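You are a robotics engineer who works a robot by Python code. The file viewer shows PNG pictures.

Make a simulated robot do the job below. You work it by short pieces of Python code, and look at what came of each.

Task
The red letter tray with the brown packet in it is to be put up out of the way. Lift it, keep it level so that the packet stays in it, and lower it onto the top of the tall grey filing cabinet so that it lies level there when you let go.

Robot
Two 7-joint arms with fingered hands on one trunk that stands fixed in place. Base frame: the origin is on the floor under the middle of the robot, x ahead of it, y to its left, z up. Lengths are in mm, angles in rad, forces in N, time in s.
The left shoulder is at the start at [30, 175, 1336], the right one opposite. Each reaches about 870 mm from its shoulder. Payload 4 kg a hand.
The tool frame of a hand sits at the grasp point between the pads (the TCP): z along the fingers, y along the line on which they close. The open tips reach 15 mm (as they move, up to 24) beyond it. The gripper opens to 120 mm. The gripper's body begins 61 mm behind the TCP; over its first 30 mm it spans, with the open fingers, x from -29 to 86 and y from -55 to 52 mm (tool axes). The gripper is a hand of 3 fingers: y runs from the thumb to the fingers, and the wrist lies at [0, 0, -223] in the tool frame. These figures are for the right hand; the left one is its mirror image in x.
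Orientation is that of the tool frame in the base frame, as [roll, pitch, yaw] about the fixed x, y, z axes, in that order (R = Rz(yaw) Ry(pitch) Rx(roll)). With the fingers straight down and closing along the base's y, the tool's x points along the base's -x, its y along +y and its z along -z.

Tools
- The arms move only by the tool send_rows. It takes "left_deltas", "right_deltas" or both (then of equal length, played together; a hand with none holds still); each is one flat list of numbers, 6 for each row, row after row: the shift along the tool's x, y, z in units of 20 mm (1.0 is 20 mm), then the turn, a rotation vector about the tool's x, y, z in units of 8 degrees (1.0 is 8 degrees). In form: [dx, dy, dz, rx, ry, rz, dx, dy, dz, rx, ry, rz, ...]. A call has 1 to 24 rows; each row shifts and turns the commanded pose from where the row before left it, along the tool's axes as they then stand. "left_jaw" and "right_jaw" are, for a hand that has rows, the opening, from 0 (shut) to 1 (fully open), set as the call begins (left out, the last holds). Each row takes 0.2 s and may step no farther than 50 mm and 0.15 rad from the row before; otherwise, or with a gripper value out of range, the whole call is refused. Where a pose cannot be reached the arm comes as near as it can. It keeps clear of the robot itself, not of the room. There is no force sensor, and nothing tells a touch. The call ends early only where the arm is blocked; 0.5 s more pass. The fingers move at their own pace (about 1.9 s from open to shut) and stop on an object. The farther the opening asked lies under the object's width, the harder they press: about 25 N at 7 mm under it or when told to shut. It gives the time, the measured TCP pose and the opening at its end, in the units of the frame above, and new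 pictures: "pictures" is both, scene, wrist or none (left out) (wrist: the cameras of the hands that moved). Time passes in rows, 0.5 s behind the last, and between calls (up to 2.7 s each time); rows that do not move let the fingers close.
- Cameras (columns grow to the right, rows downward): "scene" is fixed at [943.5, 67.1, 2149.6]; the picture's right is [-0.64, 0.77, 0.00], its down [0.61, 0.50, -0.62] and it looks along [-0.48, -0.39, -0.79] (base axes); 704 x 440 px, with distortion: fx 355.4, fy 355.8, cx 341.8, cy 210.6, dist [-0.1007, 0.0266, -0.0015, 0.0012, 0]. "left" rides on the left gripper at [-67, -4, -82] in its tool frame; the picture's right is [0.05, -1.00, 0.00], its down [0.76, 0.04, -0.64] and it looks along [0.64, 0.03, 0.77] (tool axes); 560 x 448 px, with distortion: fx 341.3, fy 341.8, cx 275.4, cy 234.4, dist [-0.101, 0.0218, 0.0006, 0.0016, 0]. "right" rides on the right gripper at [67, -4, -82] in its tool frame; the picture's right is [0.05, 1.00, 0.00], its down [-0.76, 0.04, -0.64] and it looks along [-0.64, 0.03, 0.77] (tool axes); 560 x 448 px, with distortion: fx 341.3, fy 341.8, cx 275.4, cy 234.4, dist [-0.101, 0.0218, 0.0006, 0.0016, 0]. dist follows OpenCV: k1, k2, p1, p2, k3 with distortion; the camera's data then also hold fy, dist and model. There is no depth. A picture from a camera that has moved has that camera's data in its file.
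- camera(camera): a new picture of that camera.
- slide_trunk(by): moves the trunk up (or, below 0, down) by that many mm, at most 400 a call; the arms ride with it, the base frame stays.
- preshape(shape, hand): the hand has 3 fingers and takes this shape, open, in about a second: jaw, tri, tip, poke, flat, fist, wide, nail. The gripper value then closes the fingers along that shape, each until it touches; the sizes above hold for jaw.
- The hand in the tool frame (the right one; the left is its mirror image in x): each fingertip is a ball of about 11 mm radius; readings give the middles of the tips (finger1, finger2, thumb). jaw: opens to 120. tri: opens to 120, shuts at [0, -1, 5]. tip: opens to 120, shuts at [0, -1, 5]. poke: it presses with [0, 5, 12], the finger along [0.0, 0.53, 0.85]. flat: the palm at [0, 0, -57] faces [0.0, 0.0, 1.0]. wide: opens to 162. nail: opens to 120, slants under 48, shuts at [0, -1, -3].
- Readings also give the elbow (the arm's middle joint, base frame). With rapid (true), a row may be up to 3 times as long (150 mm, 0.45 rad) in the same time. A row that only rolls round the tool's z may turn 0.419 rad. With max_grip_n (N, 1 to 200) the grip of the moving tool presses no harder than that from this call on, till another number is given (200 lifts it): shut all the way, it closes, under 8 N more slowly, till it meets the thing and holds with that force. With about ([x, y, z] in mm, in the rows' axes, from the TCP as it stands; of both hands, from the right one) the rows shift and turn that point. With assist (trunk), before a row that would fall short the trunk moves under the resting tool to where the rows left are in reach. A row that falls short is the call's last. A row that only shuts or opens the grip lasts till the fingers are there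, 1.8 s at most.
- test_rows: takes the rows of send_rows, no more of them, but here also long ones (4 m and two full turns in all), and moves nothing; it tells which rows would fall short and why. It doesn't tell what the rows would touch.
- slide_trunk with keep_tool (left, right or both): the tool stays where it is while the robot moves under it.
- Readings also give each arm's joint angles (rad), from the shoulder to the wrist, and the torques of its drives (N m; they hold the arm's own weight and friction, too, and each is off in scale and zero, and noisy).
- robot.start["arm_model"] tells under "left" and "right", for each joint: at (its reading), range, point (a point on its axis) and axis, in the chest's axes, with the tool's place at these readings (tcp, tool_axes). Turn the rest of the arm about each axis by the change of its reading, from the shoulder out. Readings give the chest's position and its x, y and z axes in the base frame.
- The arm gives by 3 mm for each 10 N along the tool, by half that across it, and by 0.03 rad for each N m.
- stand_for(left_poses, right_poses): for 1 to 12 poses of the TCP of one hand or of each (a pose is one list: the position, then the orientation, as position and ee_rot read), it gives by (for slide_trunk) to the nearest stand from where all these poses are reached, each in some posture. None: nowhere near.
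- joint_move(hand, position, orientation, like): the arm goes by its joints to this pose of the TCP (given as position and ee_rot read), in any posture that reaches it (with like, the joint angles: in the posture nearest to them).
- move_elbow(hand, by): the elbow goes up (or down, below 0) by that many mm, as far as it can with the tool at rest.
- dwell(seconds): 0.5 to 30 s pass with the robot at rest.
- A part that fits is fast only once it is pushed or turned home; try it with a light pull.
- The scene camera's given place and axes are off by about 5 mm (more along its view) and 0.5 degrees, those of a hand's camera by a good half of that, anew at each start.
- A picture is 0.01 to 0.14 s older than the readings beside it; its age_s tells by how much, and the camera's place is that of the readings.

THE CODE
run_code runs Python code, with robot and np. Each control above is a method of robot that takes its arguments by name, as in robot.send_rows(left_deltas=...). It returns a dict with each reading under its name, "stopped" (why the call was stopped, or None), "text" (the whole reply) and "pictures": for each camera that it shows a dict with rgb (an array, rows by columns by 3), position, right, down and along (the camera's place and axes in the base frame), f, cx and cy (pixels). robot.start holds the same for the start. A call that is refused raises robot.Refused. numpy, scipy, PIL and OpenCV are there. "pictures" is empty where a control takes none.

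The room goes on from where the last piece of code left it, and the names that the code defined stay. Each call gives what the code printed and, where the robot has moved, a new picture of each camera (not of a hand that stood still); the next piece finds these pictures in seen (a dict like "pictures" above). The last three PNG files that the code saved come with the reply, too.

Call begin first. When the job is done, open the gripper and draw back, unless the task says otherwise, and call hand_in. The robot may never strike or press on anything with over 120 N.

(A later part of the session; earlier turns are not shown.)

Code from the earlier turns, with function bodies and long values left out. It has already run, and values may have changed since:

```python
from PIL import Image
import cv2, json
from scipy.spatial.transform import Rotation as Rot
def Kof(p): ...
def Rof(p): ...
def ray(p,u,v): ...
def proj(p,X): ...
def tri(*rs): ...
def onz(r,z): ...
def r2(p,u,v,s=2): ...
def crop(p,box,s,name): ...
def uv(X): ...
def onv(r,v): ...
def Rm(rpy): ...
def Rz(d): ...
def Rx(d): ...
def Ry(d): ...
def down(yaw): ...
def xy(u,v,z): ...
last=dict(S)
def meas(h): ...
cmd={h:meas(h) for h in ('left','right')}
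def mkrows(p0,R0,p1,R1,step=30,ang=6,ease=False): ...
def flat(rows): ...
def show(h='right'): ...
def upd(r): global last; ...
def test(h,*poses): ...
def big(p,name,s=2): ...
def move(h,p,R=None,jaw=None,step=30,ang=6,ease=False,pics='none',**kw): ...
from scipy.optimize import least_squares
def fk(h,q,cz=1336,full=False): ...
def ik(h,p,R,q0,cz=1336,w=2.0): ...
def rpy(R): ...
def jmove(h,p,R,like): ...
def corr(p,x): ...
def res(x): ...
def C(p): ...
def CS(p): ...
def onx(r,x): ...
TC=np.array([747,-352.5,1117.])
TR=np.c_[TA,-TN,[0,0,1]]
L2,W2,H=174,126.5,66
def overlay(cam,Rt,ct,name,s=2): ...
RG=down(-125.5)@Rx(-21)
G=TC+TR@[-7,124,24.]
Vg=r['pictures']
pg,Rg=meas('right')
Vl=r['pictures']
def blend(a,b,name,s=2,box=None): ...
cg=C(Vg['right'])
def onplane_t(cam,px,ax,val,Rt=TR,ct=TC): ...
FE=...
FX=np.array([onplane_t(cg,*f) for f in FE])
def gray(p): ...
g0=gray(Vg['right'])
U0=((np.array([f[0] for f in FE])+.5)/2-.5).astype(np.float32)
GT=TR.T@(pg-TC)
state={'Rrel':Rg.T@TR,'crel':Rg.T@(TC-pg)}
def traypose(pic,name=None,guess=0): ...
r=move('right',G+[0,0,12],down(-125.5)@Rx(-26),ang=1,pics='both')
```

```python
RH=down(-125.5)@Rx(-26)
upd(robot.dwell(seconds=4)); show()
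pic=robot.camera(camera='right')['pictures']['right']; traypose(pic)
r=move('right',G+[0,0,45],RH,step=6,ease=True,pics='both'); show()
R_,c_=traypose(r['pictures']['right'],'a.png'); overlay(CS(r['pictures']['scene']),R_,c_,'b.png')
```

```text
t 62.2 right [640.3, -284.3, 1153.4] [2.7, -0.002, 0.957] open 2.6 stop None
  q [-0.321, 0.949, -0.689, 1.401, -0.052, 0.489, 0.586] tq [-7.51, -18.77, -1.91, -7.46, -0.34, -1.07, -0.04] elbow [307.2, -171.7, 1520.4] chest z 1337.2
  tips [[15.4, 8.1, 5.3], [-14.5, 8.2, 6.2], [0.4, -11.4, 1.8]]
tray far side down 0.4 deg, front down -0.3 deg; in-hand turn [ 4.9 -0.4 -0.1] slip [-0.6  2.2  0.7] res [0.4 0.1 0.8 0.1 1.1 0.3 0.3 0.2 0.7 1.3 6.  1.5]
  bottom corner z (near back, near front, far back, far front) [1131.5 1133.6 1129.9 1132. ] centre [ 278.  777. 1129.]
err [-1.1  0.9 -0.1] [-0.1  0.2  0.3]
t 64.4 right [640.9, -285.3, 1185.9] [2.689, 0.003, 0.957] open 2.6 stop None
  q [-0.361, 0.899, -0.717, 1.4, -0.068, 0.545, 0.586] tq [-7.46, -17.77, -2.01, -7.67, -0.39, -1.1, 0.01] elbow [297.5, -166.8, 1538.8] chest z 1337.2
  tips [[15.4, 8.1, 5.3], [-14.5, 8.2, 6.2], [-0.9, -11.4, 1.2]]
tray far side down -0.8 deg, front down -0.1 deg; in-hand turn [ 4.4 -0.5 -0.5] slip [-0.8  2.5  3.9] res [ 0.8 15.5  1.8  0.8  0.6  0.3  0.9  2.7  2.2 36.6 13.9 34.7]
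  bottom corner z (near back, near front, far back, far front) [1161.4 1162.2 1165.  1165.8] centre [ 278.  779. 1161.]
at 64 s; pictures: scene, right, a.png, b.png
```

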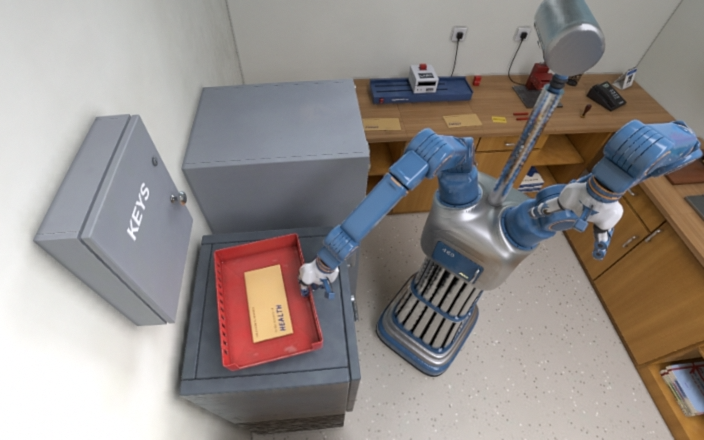

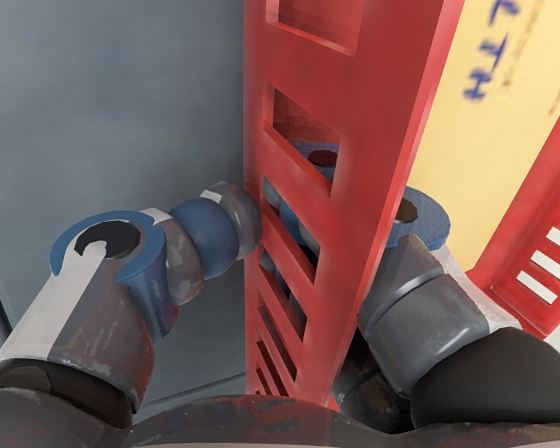

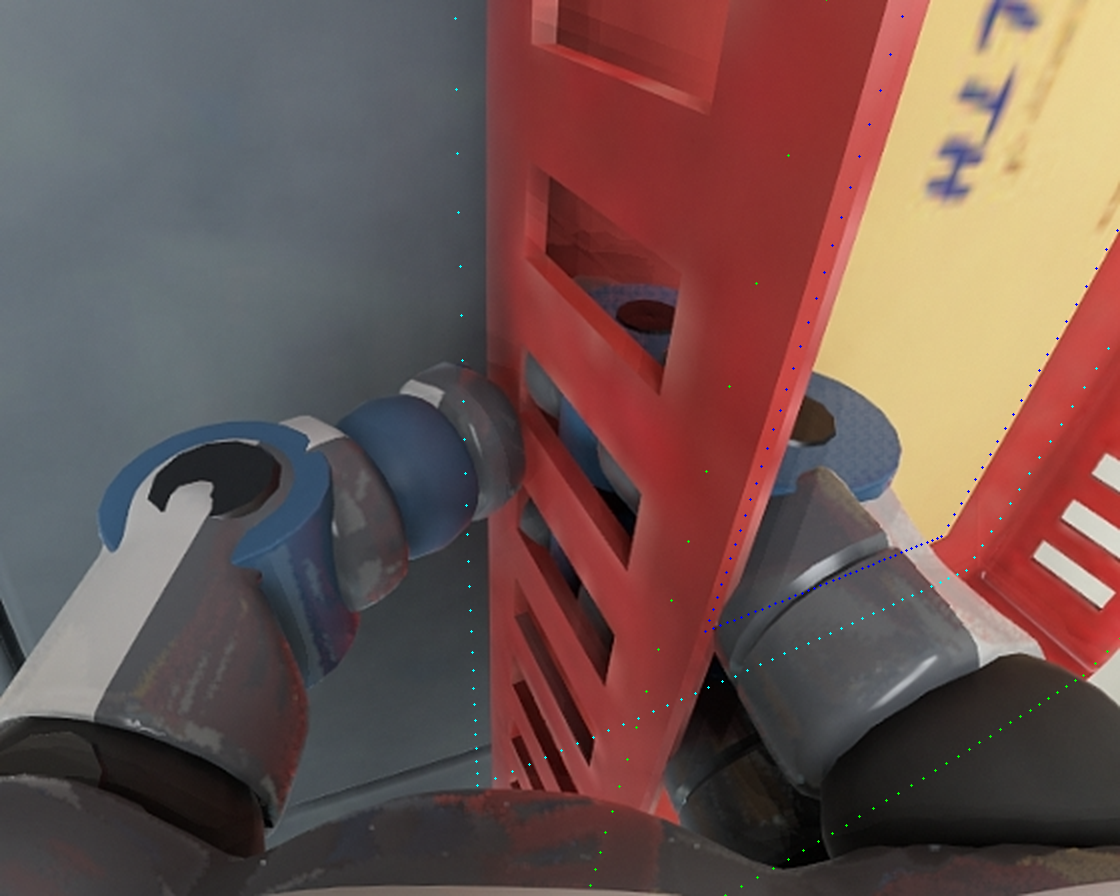

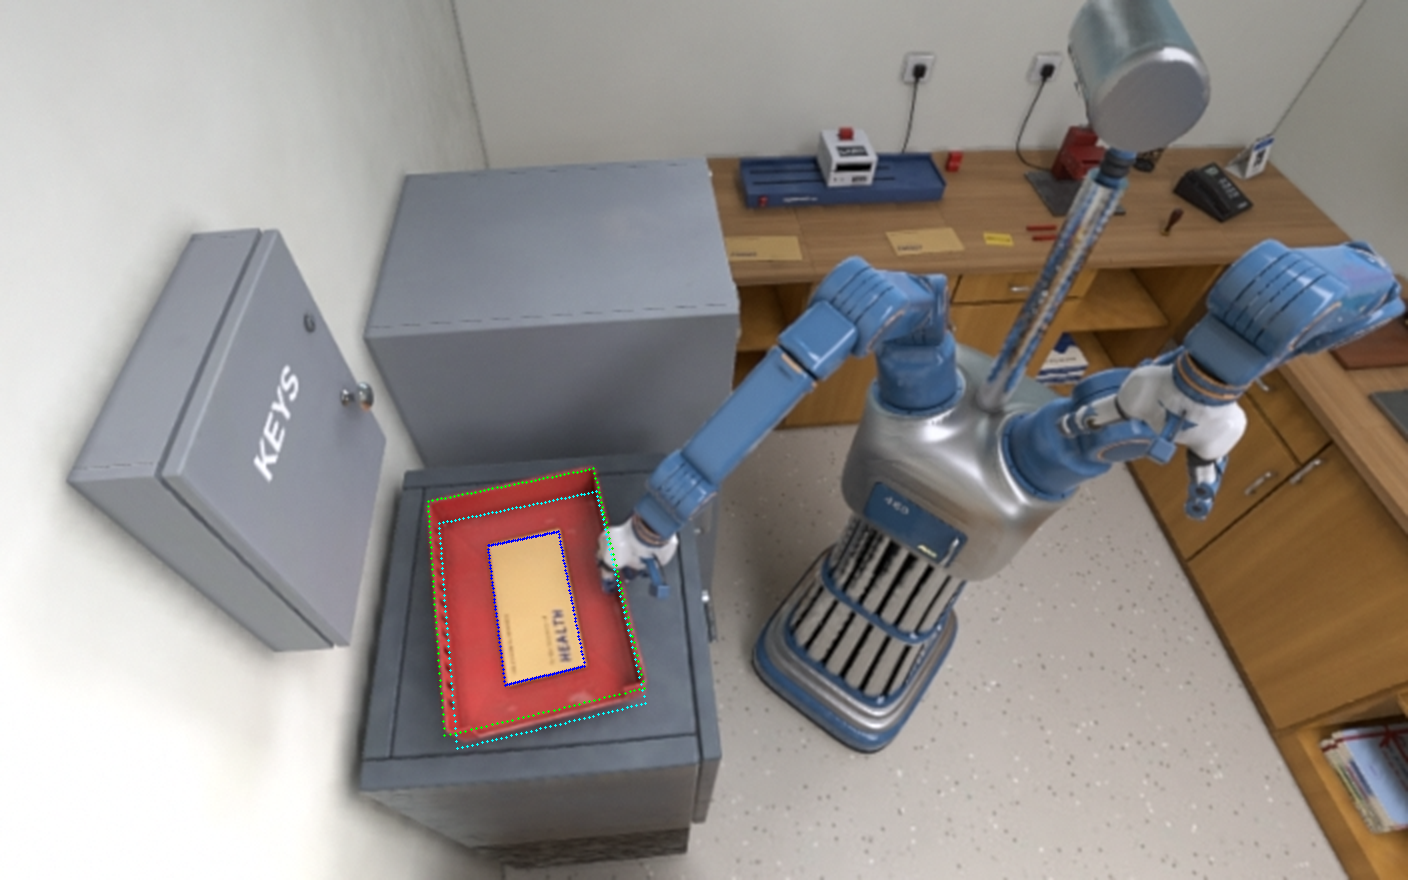

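```python
Vh=r['pictures']
# re-reference the tracker on the held picture, using the last good in-hand pose
Rrel0=(Rg.T@TR)@Rot.from_rotvec(np.radians([4.95,-.4,-.1])).as_matrix(); crel0=-Rrel0@(GT+[-.6,2.2,.7])
pm,Rmm=meas('right'); ch=C(Vh['right']); Rh_,ch_=Rmm@Rrel0,pm+Rmm@crel0
FE=[((950,172),2,11.5),((995,95),2,11.5),((1005,30),2,11.5),((947,536),2,11.5),((1036,553),1,-122),((1063,513),1,-122),((1103,607),1,-122),((708,112),1,124),((532,42),1,124),((529,256),1,124),((660,392),1,124),((628,568),1,124)]
FX=np.array([onplane_t(ch,*f,Rh_,ch_) for f in FE]); g0=gray(Vh['right']); U0=((np.array([f[0] for f in FE])+.5)/2-.5).astype(np.float32)
state.update(Rrel=Rrel0,crel=crel0); traypose(Vh['right'])
RP=down(-135)@Rx(-26)
path=[(xy(250,590,1240),RP),(xy(240,580,1405),RP),(xy(80,580,1405),RP),(xy(-100,585,1405),RP),(xy(-363,590,1405),RP),(xy(-363,590,1340),RP)]
test('right',*path)
```

```text
tray far side down -0.3 deg, front down -0.0 deg; in-hand turn [ 4.9 -0.4 -0.1] slip [-0.6  2.2  0.7] res [0. 0. 0. 0. 0. 0. 0. 0. 0. 0. 0. 0.]
  bottom corner z (near back, near front, far back, far front) [1164.9 1165.1 1166.1 1166.2] centre [ 278.  779. 1163.]
every row is in reach
right fingertips at the last pose, as now bent (base frame): [[178.0, -670.0, 1337.0], [157.0, -691.0, 1337.0], [154.0, -667.0, 1333.0]]
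at 64 s; pictures: scene
```

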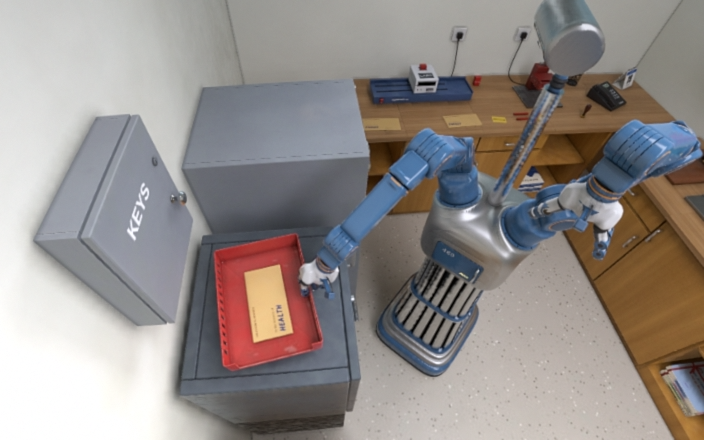

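```python
p0,R0=cmd['right']; rows=mkrows(p0,R0,*path[0],1e5,170)+mkrows(*path[0],*path[1],1e5,170)
t=robot.test_rows(right_deltas=flat(rows))['text']
if t.startswith('every row'):
    r=move('right',*path[0],step=9,ang=1,ease=True,pics='wrist'); show(); traypose(r['pictures']['right'])
    if not r.get('bad'):
        r=move('right',*path[1],step=11,ease=True,pics='both'); show()
        R_,c_=traypose(r['pictures']['right']); overlay(CS(r['pictures']['scene']),R_,c_,'b.png'); blend(Vh['right'],r['pictures']['right'],'a.png')
else: print(t)
```

```text
err [ 0.   0.7 -0.1] [-0.1  0.   0.3]
t 67.7 right [594.0, -239.7, 1239.9] [2.687, 0.002, 0.791] open 3.7 stop None
  q [-0.656, 0.822, -0.904, 1.569, -0.082, 0.634, 0.833] tq [-6.72, -14.61, -2.83, -7.35, -0.64, -0.81, 0.01] elbow [251.6, -119.8, 1580.1] chest z 1337.2
  tips [[15.4, 8.1, 5.3], [-14.5, 8.2, 6.2], [-0.9, -11.4, 1.2]]
tray far side down 0.1 deg, front down -0.2 deg; in-hand turn [ 5.4 -0.5  0.4] slip [-1.   1.2  0.5] res [0.1 0.1 0.1 0.2 0.  0.1 0.  0.1 0.2 0.1 0.  0.1]
  bottom corner z (near back, near front, far back, far front) [1218.7 1219.8 1218.3 1219.4] centre [ 258.  715. 1216.]
err [-1.   1.3  0.1] [-0.2  0.1 -0. ]
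t 72.6 right [578.8, -239.1, 1405.1] [2.687, 0.004, 0.785] open 3.7 stop None
  q [-0.792, 0.634, -0.99, 1.33, -0.152, 1.056, 0.784] tq [-6.21, -11.4, -1.74, -8.53, -0.9, -0.89, -0.02] elbow [203.0, -143.1, 1622.8] chest z 1337.2
  tips [[15.4, 8.1, 5.3], [-14.5, 8.2, 6.2], [-0.9, -11.4, 1.2]]
tray far side down -0.0 deg, front down -0.1 deg; in-hand turn [ 5.3 -0.5  0.1] slip [-0.1  1.5  0. ] res [0.2 0.3 0.4 0.4 0.1 0.2 0.1 3.4 0.8 0.4 0.4 0.1]
  bottom corner z (near back, near front, far back, far front) [1384.6 1385.2 1384.7 1385.3] centre [ 245.  704. 1382.]
at 73 s; pictures: scene, right, b.png, a.png
```

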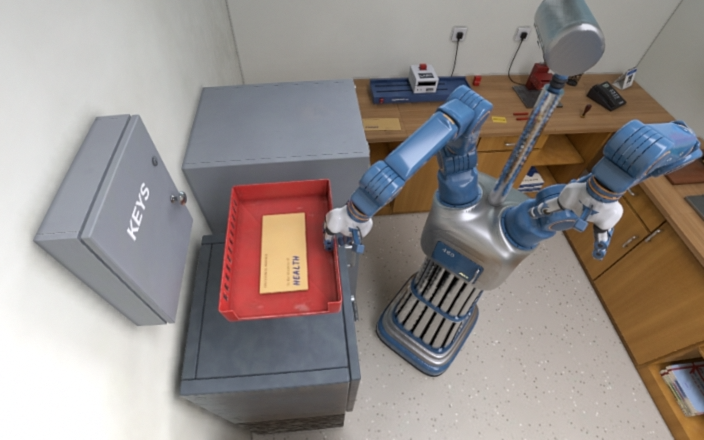

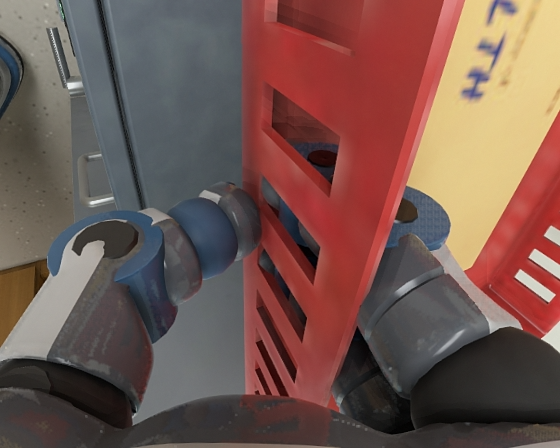

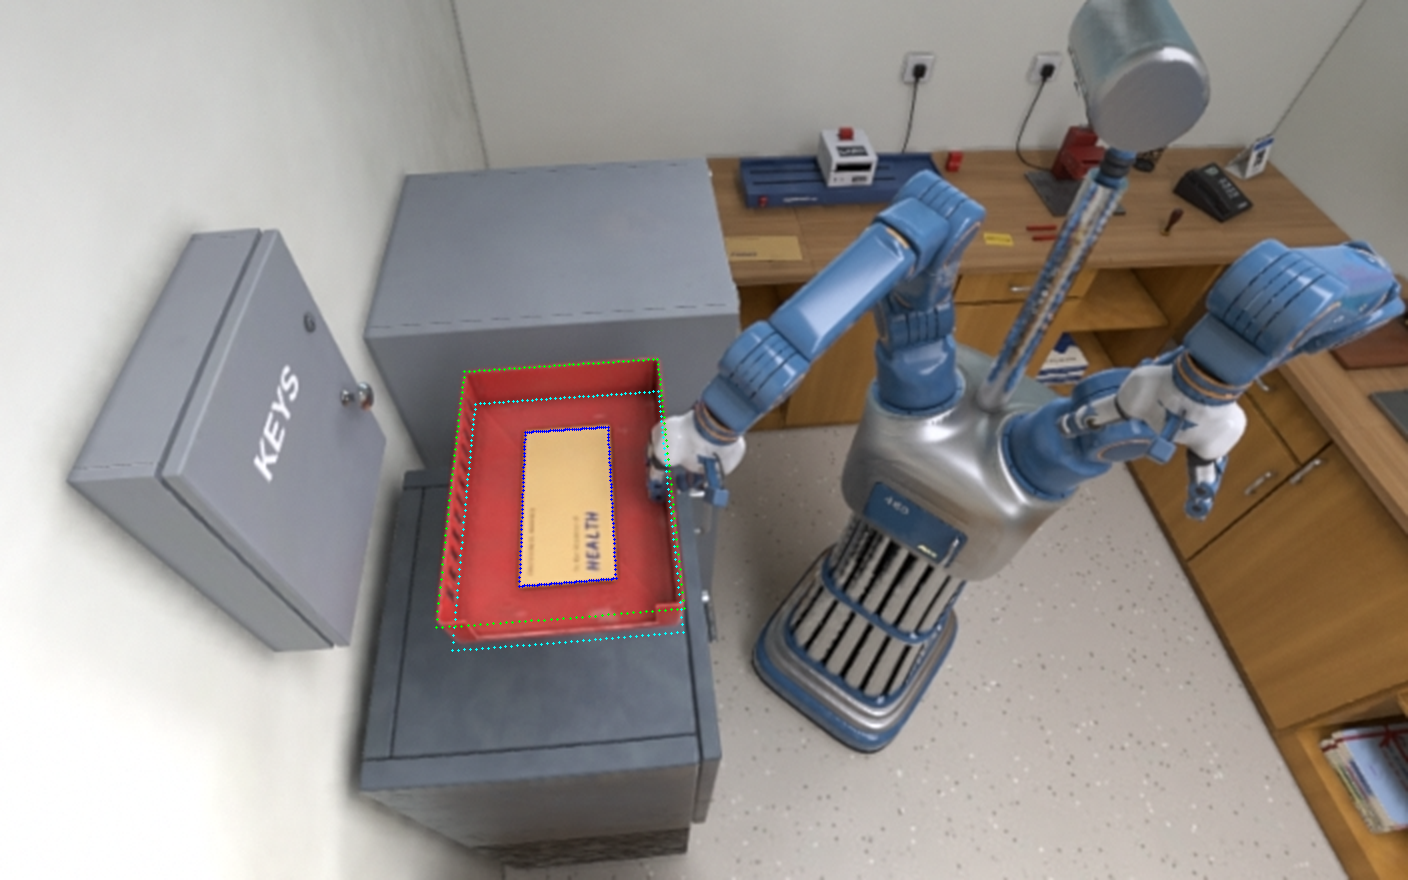

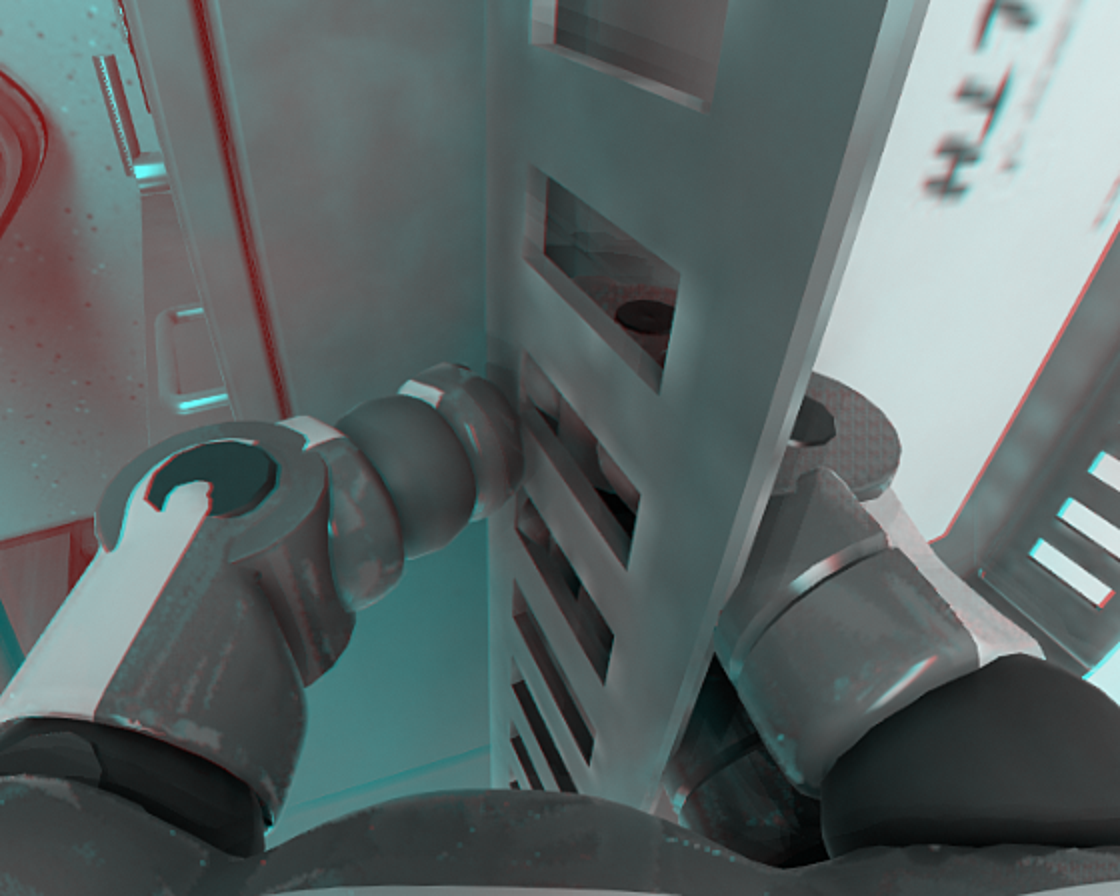

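```python
for tgt in [(xy(50,585,1405),RP),(xy(-160,595,1405),RP),(xy(-374,600,1405),RP)]:
    p0,R0=cmd['right']; t=robot.test_rows(right_deltas=flat(mkrows(p0,R0,*tgt,14,6,True)))['text']
    if not t.startswith('every row'): print(t); break
    r=move('right',*tgt,step=14,ease=True,pics='both'); show(); R_,c_=traypose(r['pictures']['right'])
    if r.get('bad') or R_[2,2]<np.cos(np.radians(3)): break
overlay(CS(r['pictures']['scene']),R_,c_,'b.png'); blend(Vh['right'],r['pictures']['right'],'a.png')
```

```text
err [-2.3  1.  -1.2] [0.  0.2 0. ]
t 77.9 right [446.7, -377.3, 1403.8] [2.69, 0.002, 0.786] open 3.4 stop None
  q [-1.187, 0.077, -1.347, 1.777, -0.627, 0.974, 0.845] tq [-4.19, 2.84, 2.58, -8.31, -0.9, -0.84, 0.03] elbow [74.5, -273.3, 1652.5] chest z 1337.2
  tips [[15.4, 8.1, 5.3], [-14.5, 8.2, 6.2], [-0.9, -11.4, 1.2]]
tray far side down 0.2 deg, front down -0.2 deg; in-hand turn [ 5.3 -0.6  0.2] slip [-1.6  2.6 -0.3] res [ 0.2  0.2  0.3  0.1  0.2  0.   6.6  0.4 10.   0.4  0.2]
  bottom corner z (near back, near front, far back, far front) [1383.2 1384.7 1382.3 1383.8] centre [  56.  709. 1381.]
err [-1.5  0.4 -1.3] [0.1 0.3 0. ]
t 83.3 right [306.1, -533.5, 1403.7] [2.692, 0.002, 0.786] open 3.4 stop None
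  q [-0.838, -0.602, -0.932, 1.838, -1.121, 1.309, 0.723] tq [-1.13, 8.51, 7.14, -5.54, -0.95, -0.97, 0.0] elbow [-65.6, -411.1, 1555.6] chest z 1335.7
  tips [[15.4, 8.1, 5.3], [-14.5, 8.2, 6.2], [-0.9, -11.4, 1.2]]
tray far side down 0.2 deg, front down -0.3 deg; in-hand turn [ 5.3 -0.6  0.2] slip [-0.7  1.9  0. ] res [ 0.1 16.8  0.2  0.3  0.   0.2  0.   0.4  0.2  0.2  0.3  0.3]
  bottom corner z (near back, near front, far back, far front) [1382.7 1384.3 1381.8 1383.4] centre [-155.  720. 1380.]
err [ 0.4 -0.1 -1.1] [0.1 0.3 0. ]
t 88.4 right [160.2, -688.8, 1403.9] [2.692, 0.002, 0.786] open 3.4 stop None
  q [-0.735, -0.841, -0.983, 1.47, -1.178, 1.436, 0.154] tq [0.2, 14.19, 7.88, -3.0, -0.27, -1.37, 0.02] elbow [-121.7, -423.5, 1493.2] chest z 1334.2
  tips [[15.4, 8.1, 5.3], [-14.5, 8.2, 6.2], [-0.9, -11.4, 1.2]]
tray far side down 0.2 deg, front down -0.2 deg; in-hand turn [ 5.3 -0.6  0.2] slip [0.  0.7 1.1] res [ 0.1  0.1  0.2  0.5  0.   0.2  0.  25.1 10.  12.9  0.3  0.7]
  bottom corner z (near back, near front, far back, far front) [1381.9 1383.4 1380.8 1382.3] centre [-369.  725. 1379.]
at 88 s; pictures: scene, right, b.png, a.png
```

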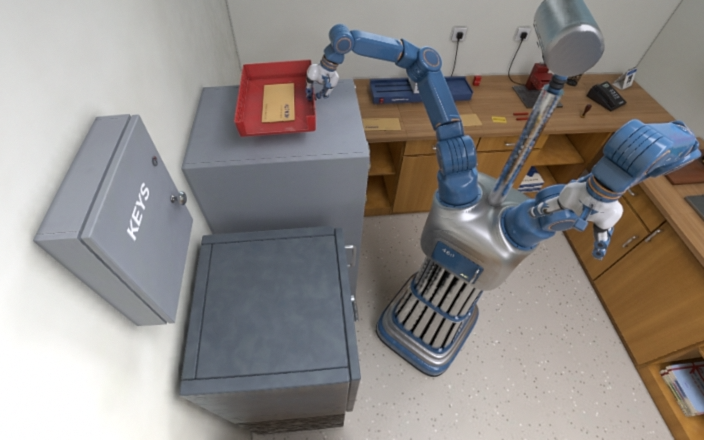

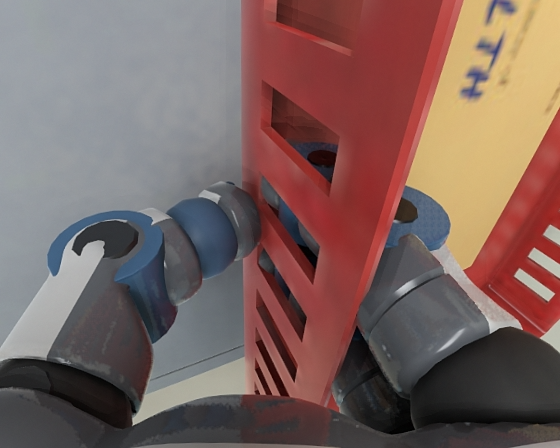

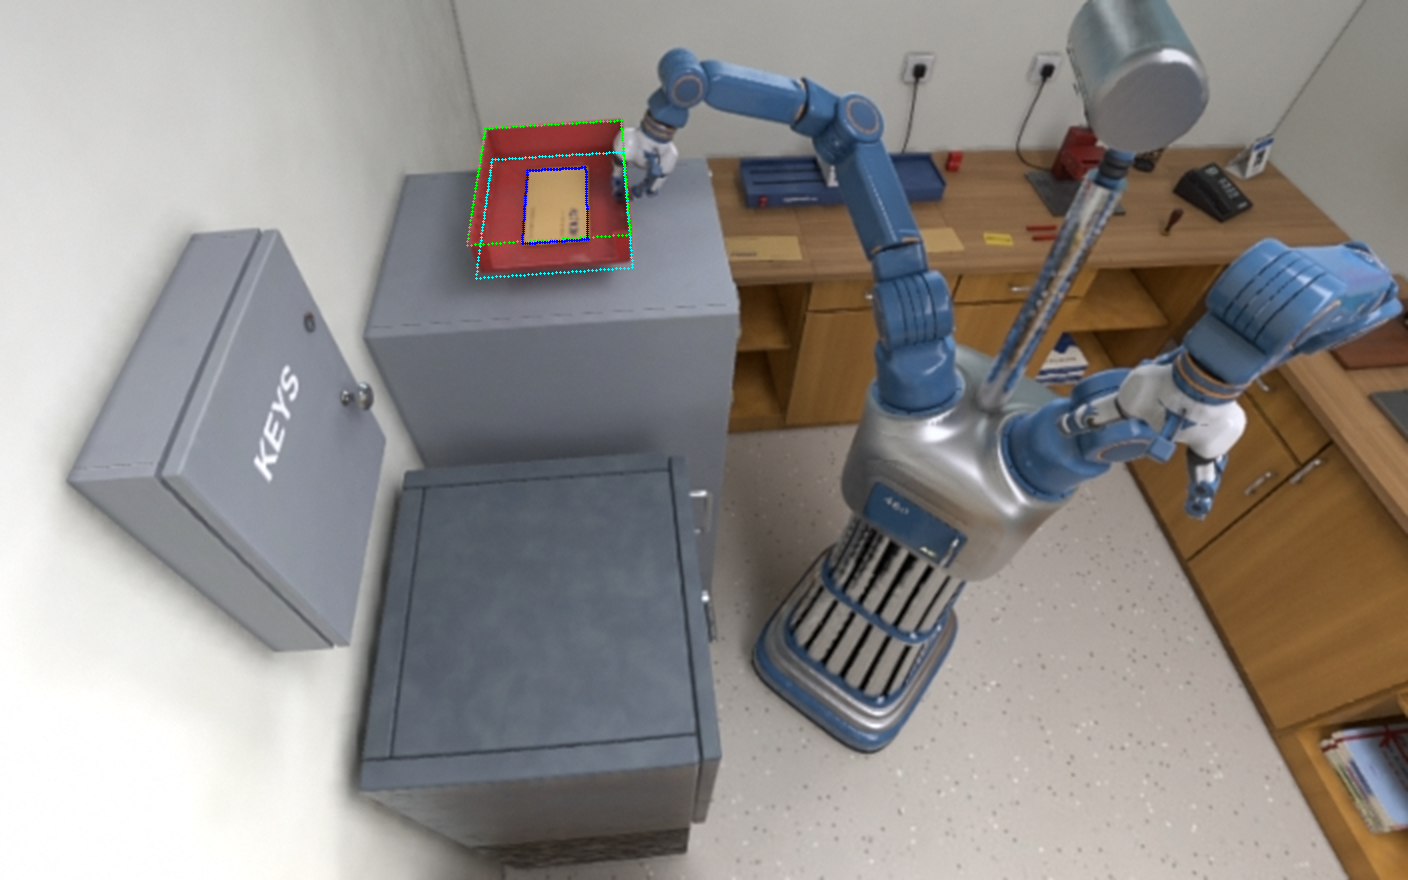

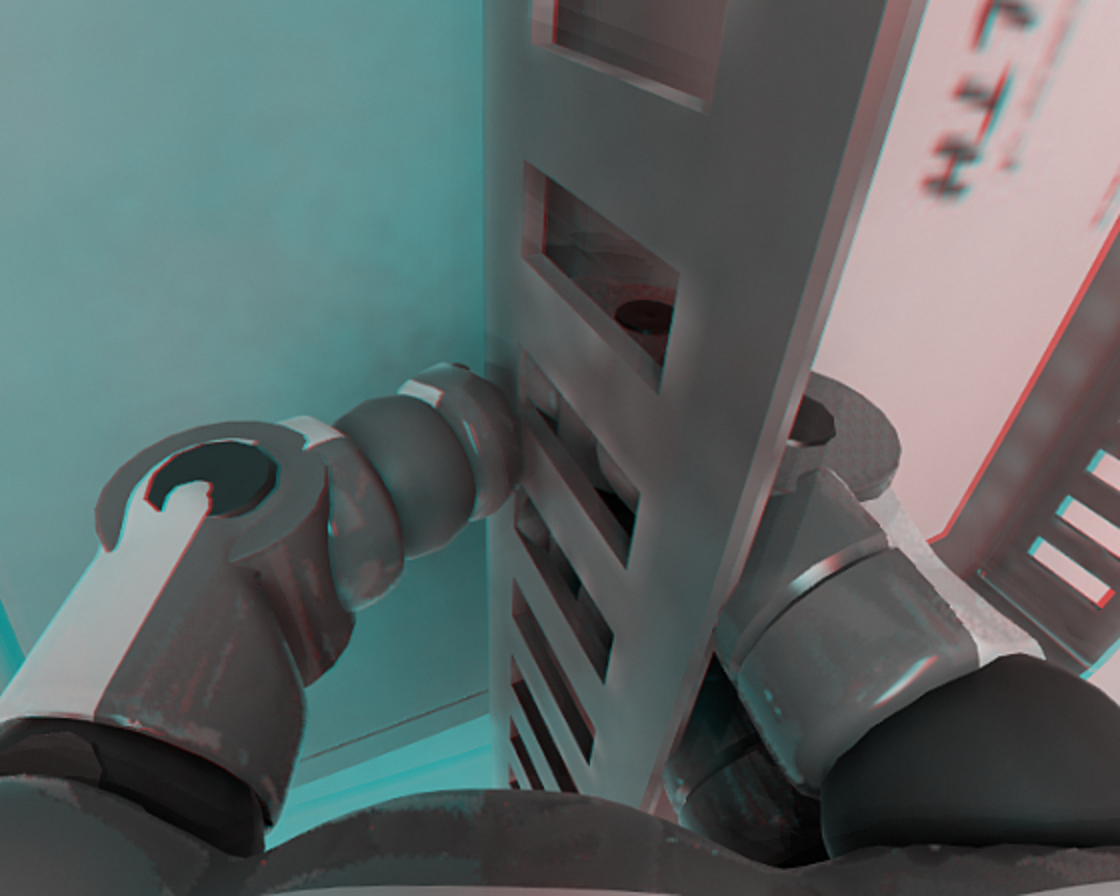

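```python
r=move('right',xy(-374,600,1351),RP,step=6,ease=True,pics='both'); show(); R_,c_=traypose(r['pictures']['right'])
r=move('right',xy(-374,600,1345),RP,step=1.5,pics='both'); show(); R_,c_=traypose(r['pictures']['right'])
crop(r['pictures']['scene'],(170,40,400,190),5,'a.png')
```

```text
err [-0.1  0.3 -1.5] [0.1 0.3 0. ]
t 91.6 right [159.7, -688.4, 1349.5] [2.692, 0.002, 0.786] open 3.4 stop None
  q [-0.717, -0.915, -1.045, 1.599, -1.241, 1.339, 0.201] tq [1.07, 13.98, 8.48, -2.94, -0.34, -1.4, 0.02] elbow [-138.4, -428.4, 1470.5] chest z 1333.8
  tips [[15.4, 8.1, 5.3], [-14.5, 8.2, 6.2], [-0.9, -11.4, 1.2]]
tray far side down 0.4 deg, front down -0.3 deg; in-hand turn [ 5.4 -0.6  0.3] slip [0.9 2.4 1.6] res [0.1 0.1 0.2 0.3 0.2 0.1 0.3 3.3 7.3 0.8 6.6 0.4]
  bottom corner z (near back, near front, far back, far front) [1326.8 1328.6 1325.1 1326.9] centre [-369.  726. 1324.]
err [-0.1  0.5 -1.9] [0.1 0.3 0. ]
t 92.8 right [159.7, -688.2, 1343.1] [2.692, 0.002, 0.786] open 3.4 stop None
  q [-0.717, -0.922, -1.056, 1.611, -1.248, 1.325, 0.208] tq [1.24, 14.33, 8.94, -2.91, -0.18, -1.24, -0.02] elbow [-141.3, -427.3, 1468.7] chest z 1333.8
  tips [[15.4, 8.1, 5.3], [-14.5, 8.2, 6.2], [-0.9, -11.4, 1.2]]
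tray far side down 0.3 deg, front down -0.3 deg; in-hand turn [ 5.4 -0.6  0.1] slip [-0.2  1.9 -0.9] res [0.3 0.3 0.3 0.2 0.1 0.3 3.2 0.6 0.6 6.1 0.4]
  bottom corner z (near back, near front, far back, far front) [1323.  1324.8 1321.6 1323.4] centre [-368.  726. 1320.]
at 93 s; pictures: scene, right, a.png
```

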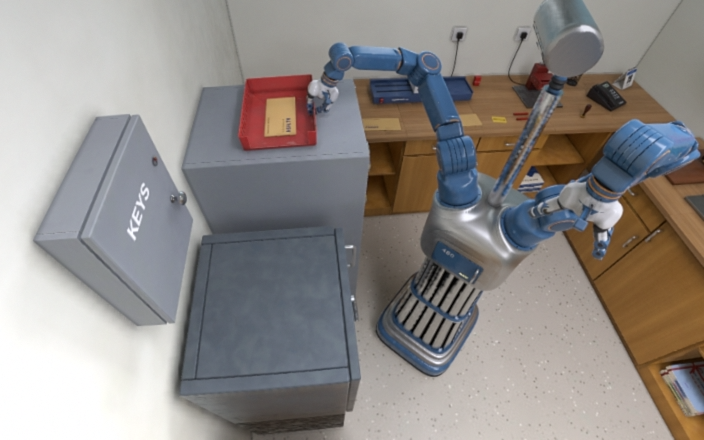

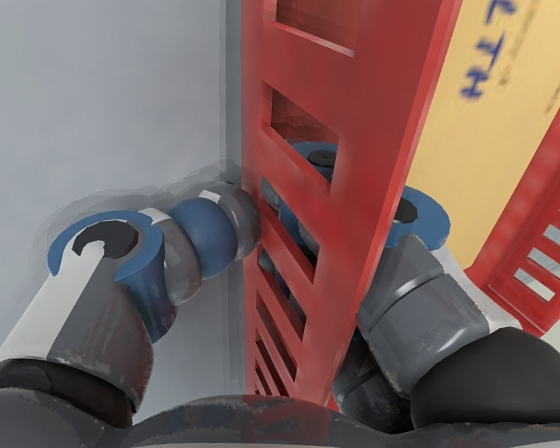

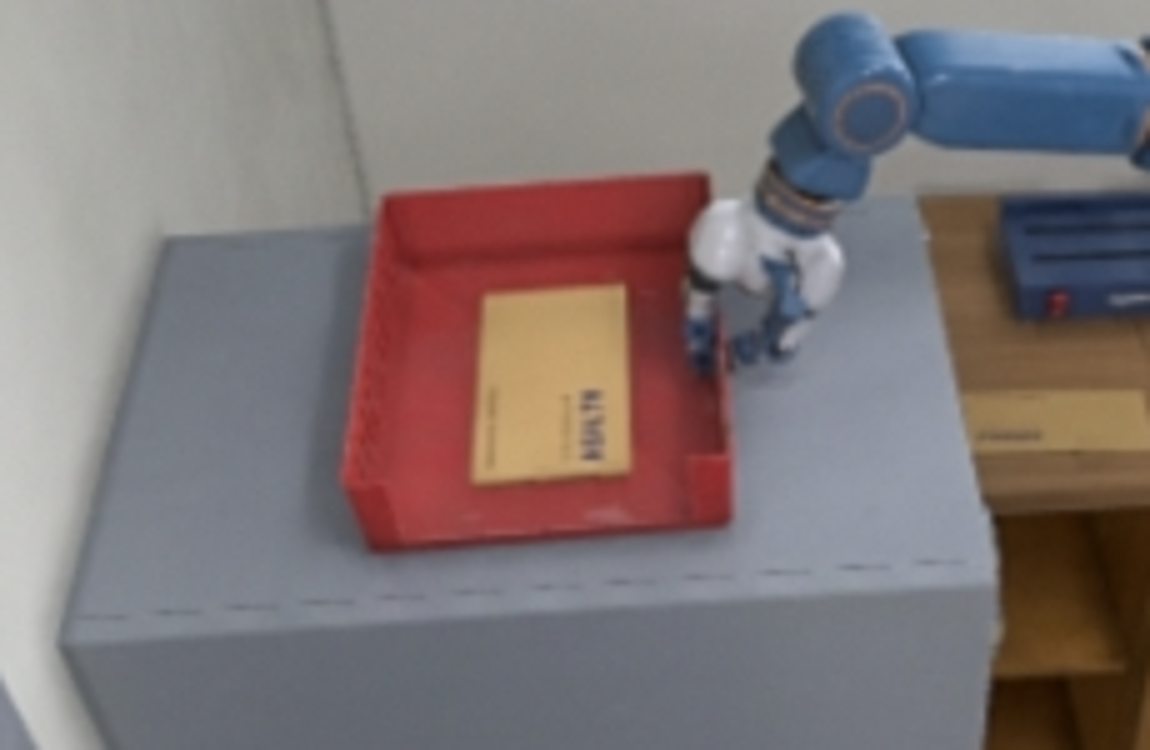

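```python
RP2=down(-135)@Rx(-21.5)
r=move('right',xy(-374,601,1345),RP2,ang=.75,pics='wrist'); show(); R_,c_=traypose(r['pictures']['right'])
r=move('right',xy(-374,601,1343),RP2,step=.7,pics='wrist'); show(); R_,c_=traypose(r['pictures']['right'])
r=move('right',xy(-374,601,1341),RP2,step=.7,pics='both'); show(); R_,c_=traypose(r['pictures']['right'])
```

```text
err [0.3 0.2 0.6] [-0.6 -0.8 -0. ]
t 94.2 right [160.8, -689.2, 1345.6] [2.749, -0.003, 0.785] open 3.4 stop None
  q [-0.759, -0.89, -1.087, 1.546, -1.215, 1.384, 0.183] tq [0.38, 14.52, 7.18, -2.83, -0.02, -0.66, -0.05] elbow [-128.7, -432.5, 1478.9] chest z 1333.8
  tips [[15.4, 8.1, 5.3], [-14.5, 8.2, 6.2], [-0.9, -11.4, 1.2]]
tray far side down 1.0 deg, front down -0.4 deg; in-hand turn [ 2.8 -0.4  0.3] slip [-0.5  1.7  0.6] res [  0.2   0.3   0.9   1.3   0.5   0.4   0.3   0.4   6.    1.9 118.8   2.9]
  bottom corner z (near back, near front, far back, far front) [1323.8 1325.9 1319.4 1321.6] centre [-368.  727. 1320.]
err [-1.2  1.1  0.5] [-0.6 -0.8 -0. ]
t 94.9 right [159.3, -688.3, 1343.5] [2.749, -0.003, 0.785] open 3.5 stop None
  q [-0.757, -0.892, -1.089, 1.552, -1.216, 1.381, 0.187] tq [0.66, 13.78, 7.25, -2.46, -0.2, -0.74, 0.03] elbow [-129.3, -430.7, 1476.4] chest z 1333.8
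  tips [[15.4, 8.1, 5.3], [-14.5, 8.2, 6.2], [-0.9, -11.4, 1.2]]
tray far side down 0.3 deg, front down -0.6 deg; in-hand turn [ 2.1 -0.7  0.2] slip [0.3 2.7 1.5] res [ 0.3  0.2  0.7  1.1  0.6  0.4  3.3  3.  10.2  0.5 10.   1. ]
  bottom corner z (near back, near front, far back, far front) [1320.  1323.7 1318.6 1322.3] centre [-369.  726. 1318.]
err [-0.5  0.3  0.3] [-0.6 -0.8 -0. ]
t 95.7 right [160.0, -689.1, 1341.3] [2.749, -0.003, 0.785] open 3.5 stop None
  q [-0.756, -0.894, -1.093, 1.557, -1.218, 1.375, 0.188] tq [1.2, 14.13, 7.55, -2.67, -0.14, -0.65, -0.01] elbow [-129.3, -430.7, 1476.4] chest z 1333.8
  tips [[15.4, 8.1, 5.3], [-14.5, 8.2, 6.2], [-0.9, -11.4, 1.2]]
tray far side down -0.3 deg, front down -0.5 deg; in-hand turn [ 1.5 -0.5  0.2] slip [0.6 2.4 1.6] res [ 0.3  0.2  0.8  1.1  0.3  0.1  3.3  8.9  0.8 10.5  1. ]
  bottom corner z (near back, near front, far back, far front) [1318.  1321.  1319.3 1322.3] centre [-369.  727. 1317.]
at 96 s; pictures: scene, right
```

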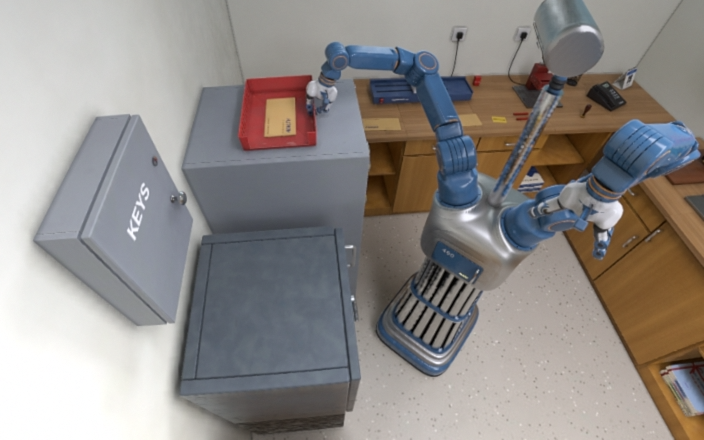

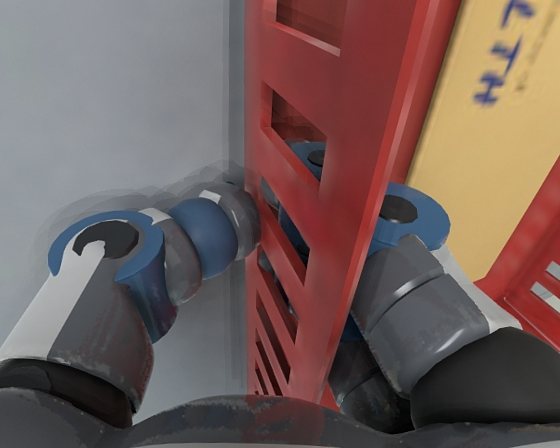

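```python
Vp=r['pictures']
r=move('right',xy(-374,601,1339.5),RP2,step=.5,pics='both'); show(); R_,c_=traypose(r['pictures']['right'])
blend(Vp['right'],r['pictures']['right'],'a.png')
```

```text
err [ 0.7 -0.5 -0.4] [-0.6 -0.8 -0. ]
t 96.6 right [161.2, -689.9, 1339.1] [2.749, -0.003, 0.785] open 3.5 stop None
  q [-0.759, -0.895, -1.098, 1.559, -1.22, 1.372, 0.188] tq [0.45, 14.06, 7.48, -2.5, -0.13, -0.72, -0.01] elbow [-130.7, -436.5, 1473.3] chest z 1333.8
  tips [[15.4, 8.1, 5.3], [-14.5, 8.2, 6.2], [-0.9, -11.4, 1.2]]
tray far side down -0.7 deg, front down -0.5 deg; in-hand turn [ 1.  -0.6  0.3] slip [1.3 3.1 0.5] res [ 0.3  0.3  1.   1.1  0.4  0.2  9.2  2.7 10.2  1.5 10.6  0.9]
  bottom corner z (near back, near front, far back, far front) [1316.8 1320.1 1320.1 1323.4] centre [-370.  729. 1317.]
at 97 s; pictures: scene, a.png
```

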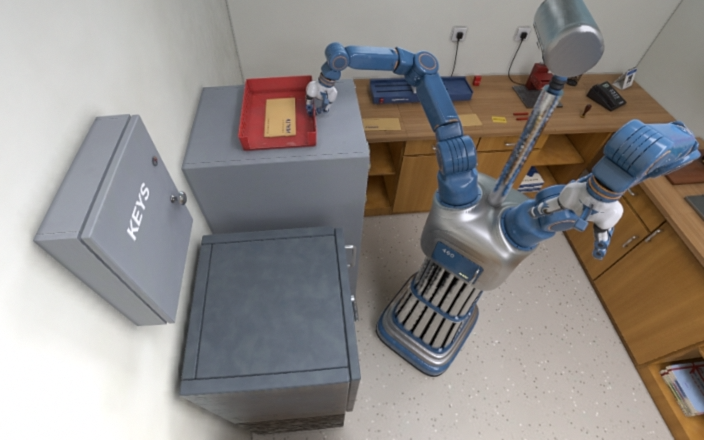

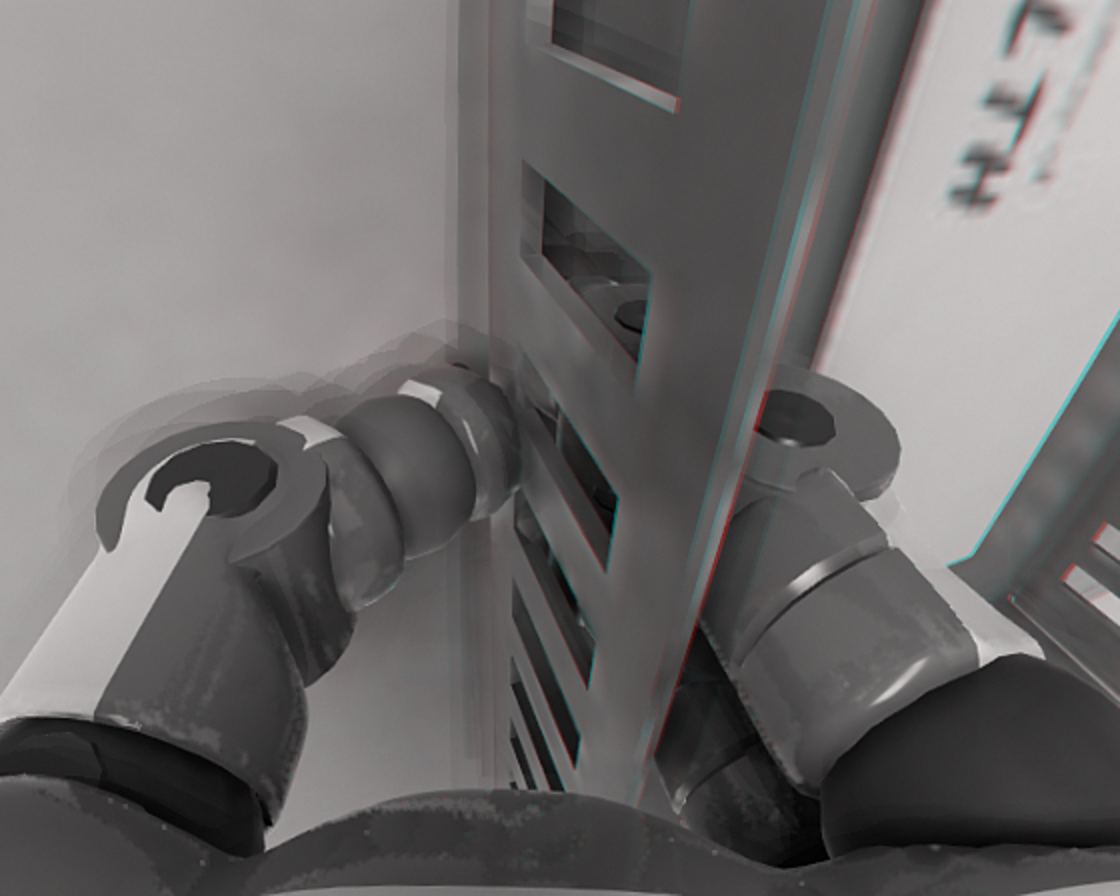

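```python
base=np.array([0.7,14.0,7.45,-2.6,-.14,-.69,0])
for z in (1338,1336.5,1335):
    r=move('right',xy(-374,601,z),RP2,step=.5,pics='both'); show(); R_,c_=traypose(r['pictures']['right'])
    d=np.array(last['right_joint torques'])-base; print('dtq',d.round(2))
    if d[1]<-.9 or abs(d[5])>.2: break
blend(Vp['right'],r['pictures']['right'],'a.png')
```

```text
err [ 0.5 -0.1  0.6] [-0.6 -0.9 -0. ]
t 97.4 right [161.0, -689.5, 1338.6] [2.748, -0.004, 0.785] open 3.5 stop None
  q [-0.757, -0.897, -1.098, 1.56, -1.222, 1.37, 0.188] tq [0.32, 14.09, 6.55, -2.65, -0.03, -0.47, -0.03] elbow [-130.7, -436.5, 1473.3] chest z 1333.4
  tips [[15.4, 8.1, 5.3], [-14.5, 8.2, 6.2], [-0.9, -11.4, 1.2]]
tray far side down -0.8 deg, front down -0.5 deg; in-hand turn [ 1.  -0.5  0.3] slip [1.3 3.1 0.4] res [ 0.4  0.3  0.9  0.9  0.4  0.1  9.6  3.   7.7  1.2 10.1  0.9]
  bottom corner z (near back, near front, far back, far front) [1316.4 1319.7 1320.1 1323.4] centre [-370.  729. 1317.]
dtq [-0.38  0.09 -0.9  -0.05  0.11  0.22 -0.03]
at 97 s; pictures: scene, a.png
```

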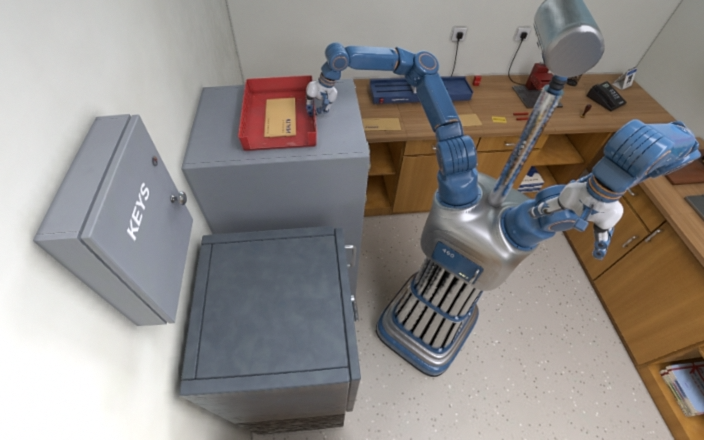

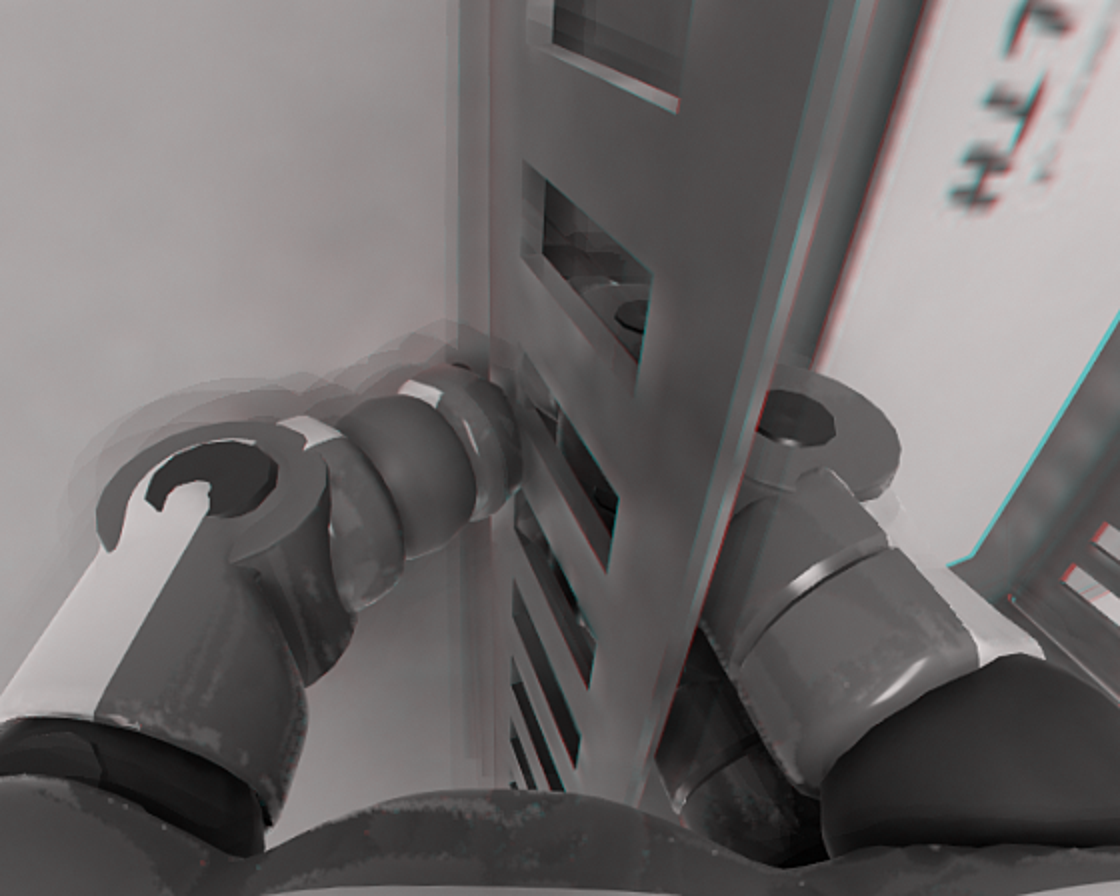

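```python
pz=xy(-374,601,1338.5)
r=move('right',pz,RP2,jaw=.11); show()
r=move('right',pz+[0,0,8],RP2,step=3); 
r=move('right',pz+[0,0,8],RP2,jaw=.25,pics='wrist'); show(); big(r['pictures']['right'],'a.png')
```

```text
err [ 0.2  0.2 -0.1] [ 0.2 -0.2 -0. ]
t 98.9 right [160.7, -689.2, 1338.4] [2.767, -0.005, 0.785] open 14.4 stop None
  q [-0.77, -0.888, -1.108, 1.545, -1.213, 1.386, 0.183] tq [1.15, 13.34, 5.76, -2.05, 0.14, 0.11, -0.04] elbow [-126.2, -433.7, 1476.3] chest z 1333.4
  tips [[15.2, 14.4, 3.7], [-15.0, 14.4, 3.8], [-0.3, -14.6, 0.6]]
err [-1.3 -0.1  0. ] [ 0.3 -0.1  0. ]
err [-1.1 -0.1  0.1] [ 0.2 -0.2  0. ]
t 100.7 right [159.4, -689.5, 1346.6] [2.766, -0.005, 0.786] open 29.6 stop None
  q [-0.78, -0.894, -1.091, 1.531, -1.222, 1.412, 0.183] tq [0.72, 13.84, 6.71, -2.44, -0.01, -0.39, -0.04] elbow [-122.5, -437.2, 1476.5] chest z 1336.0
  tips [[15.2, 25.5, 4.8], [-14.0, 25.6, 5.1], [0.2, -26.7, 2.9]]
at 101 s; pictures: scene, right, a.png
```

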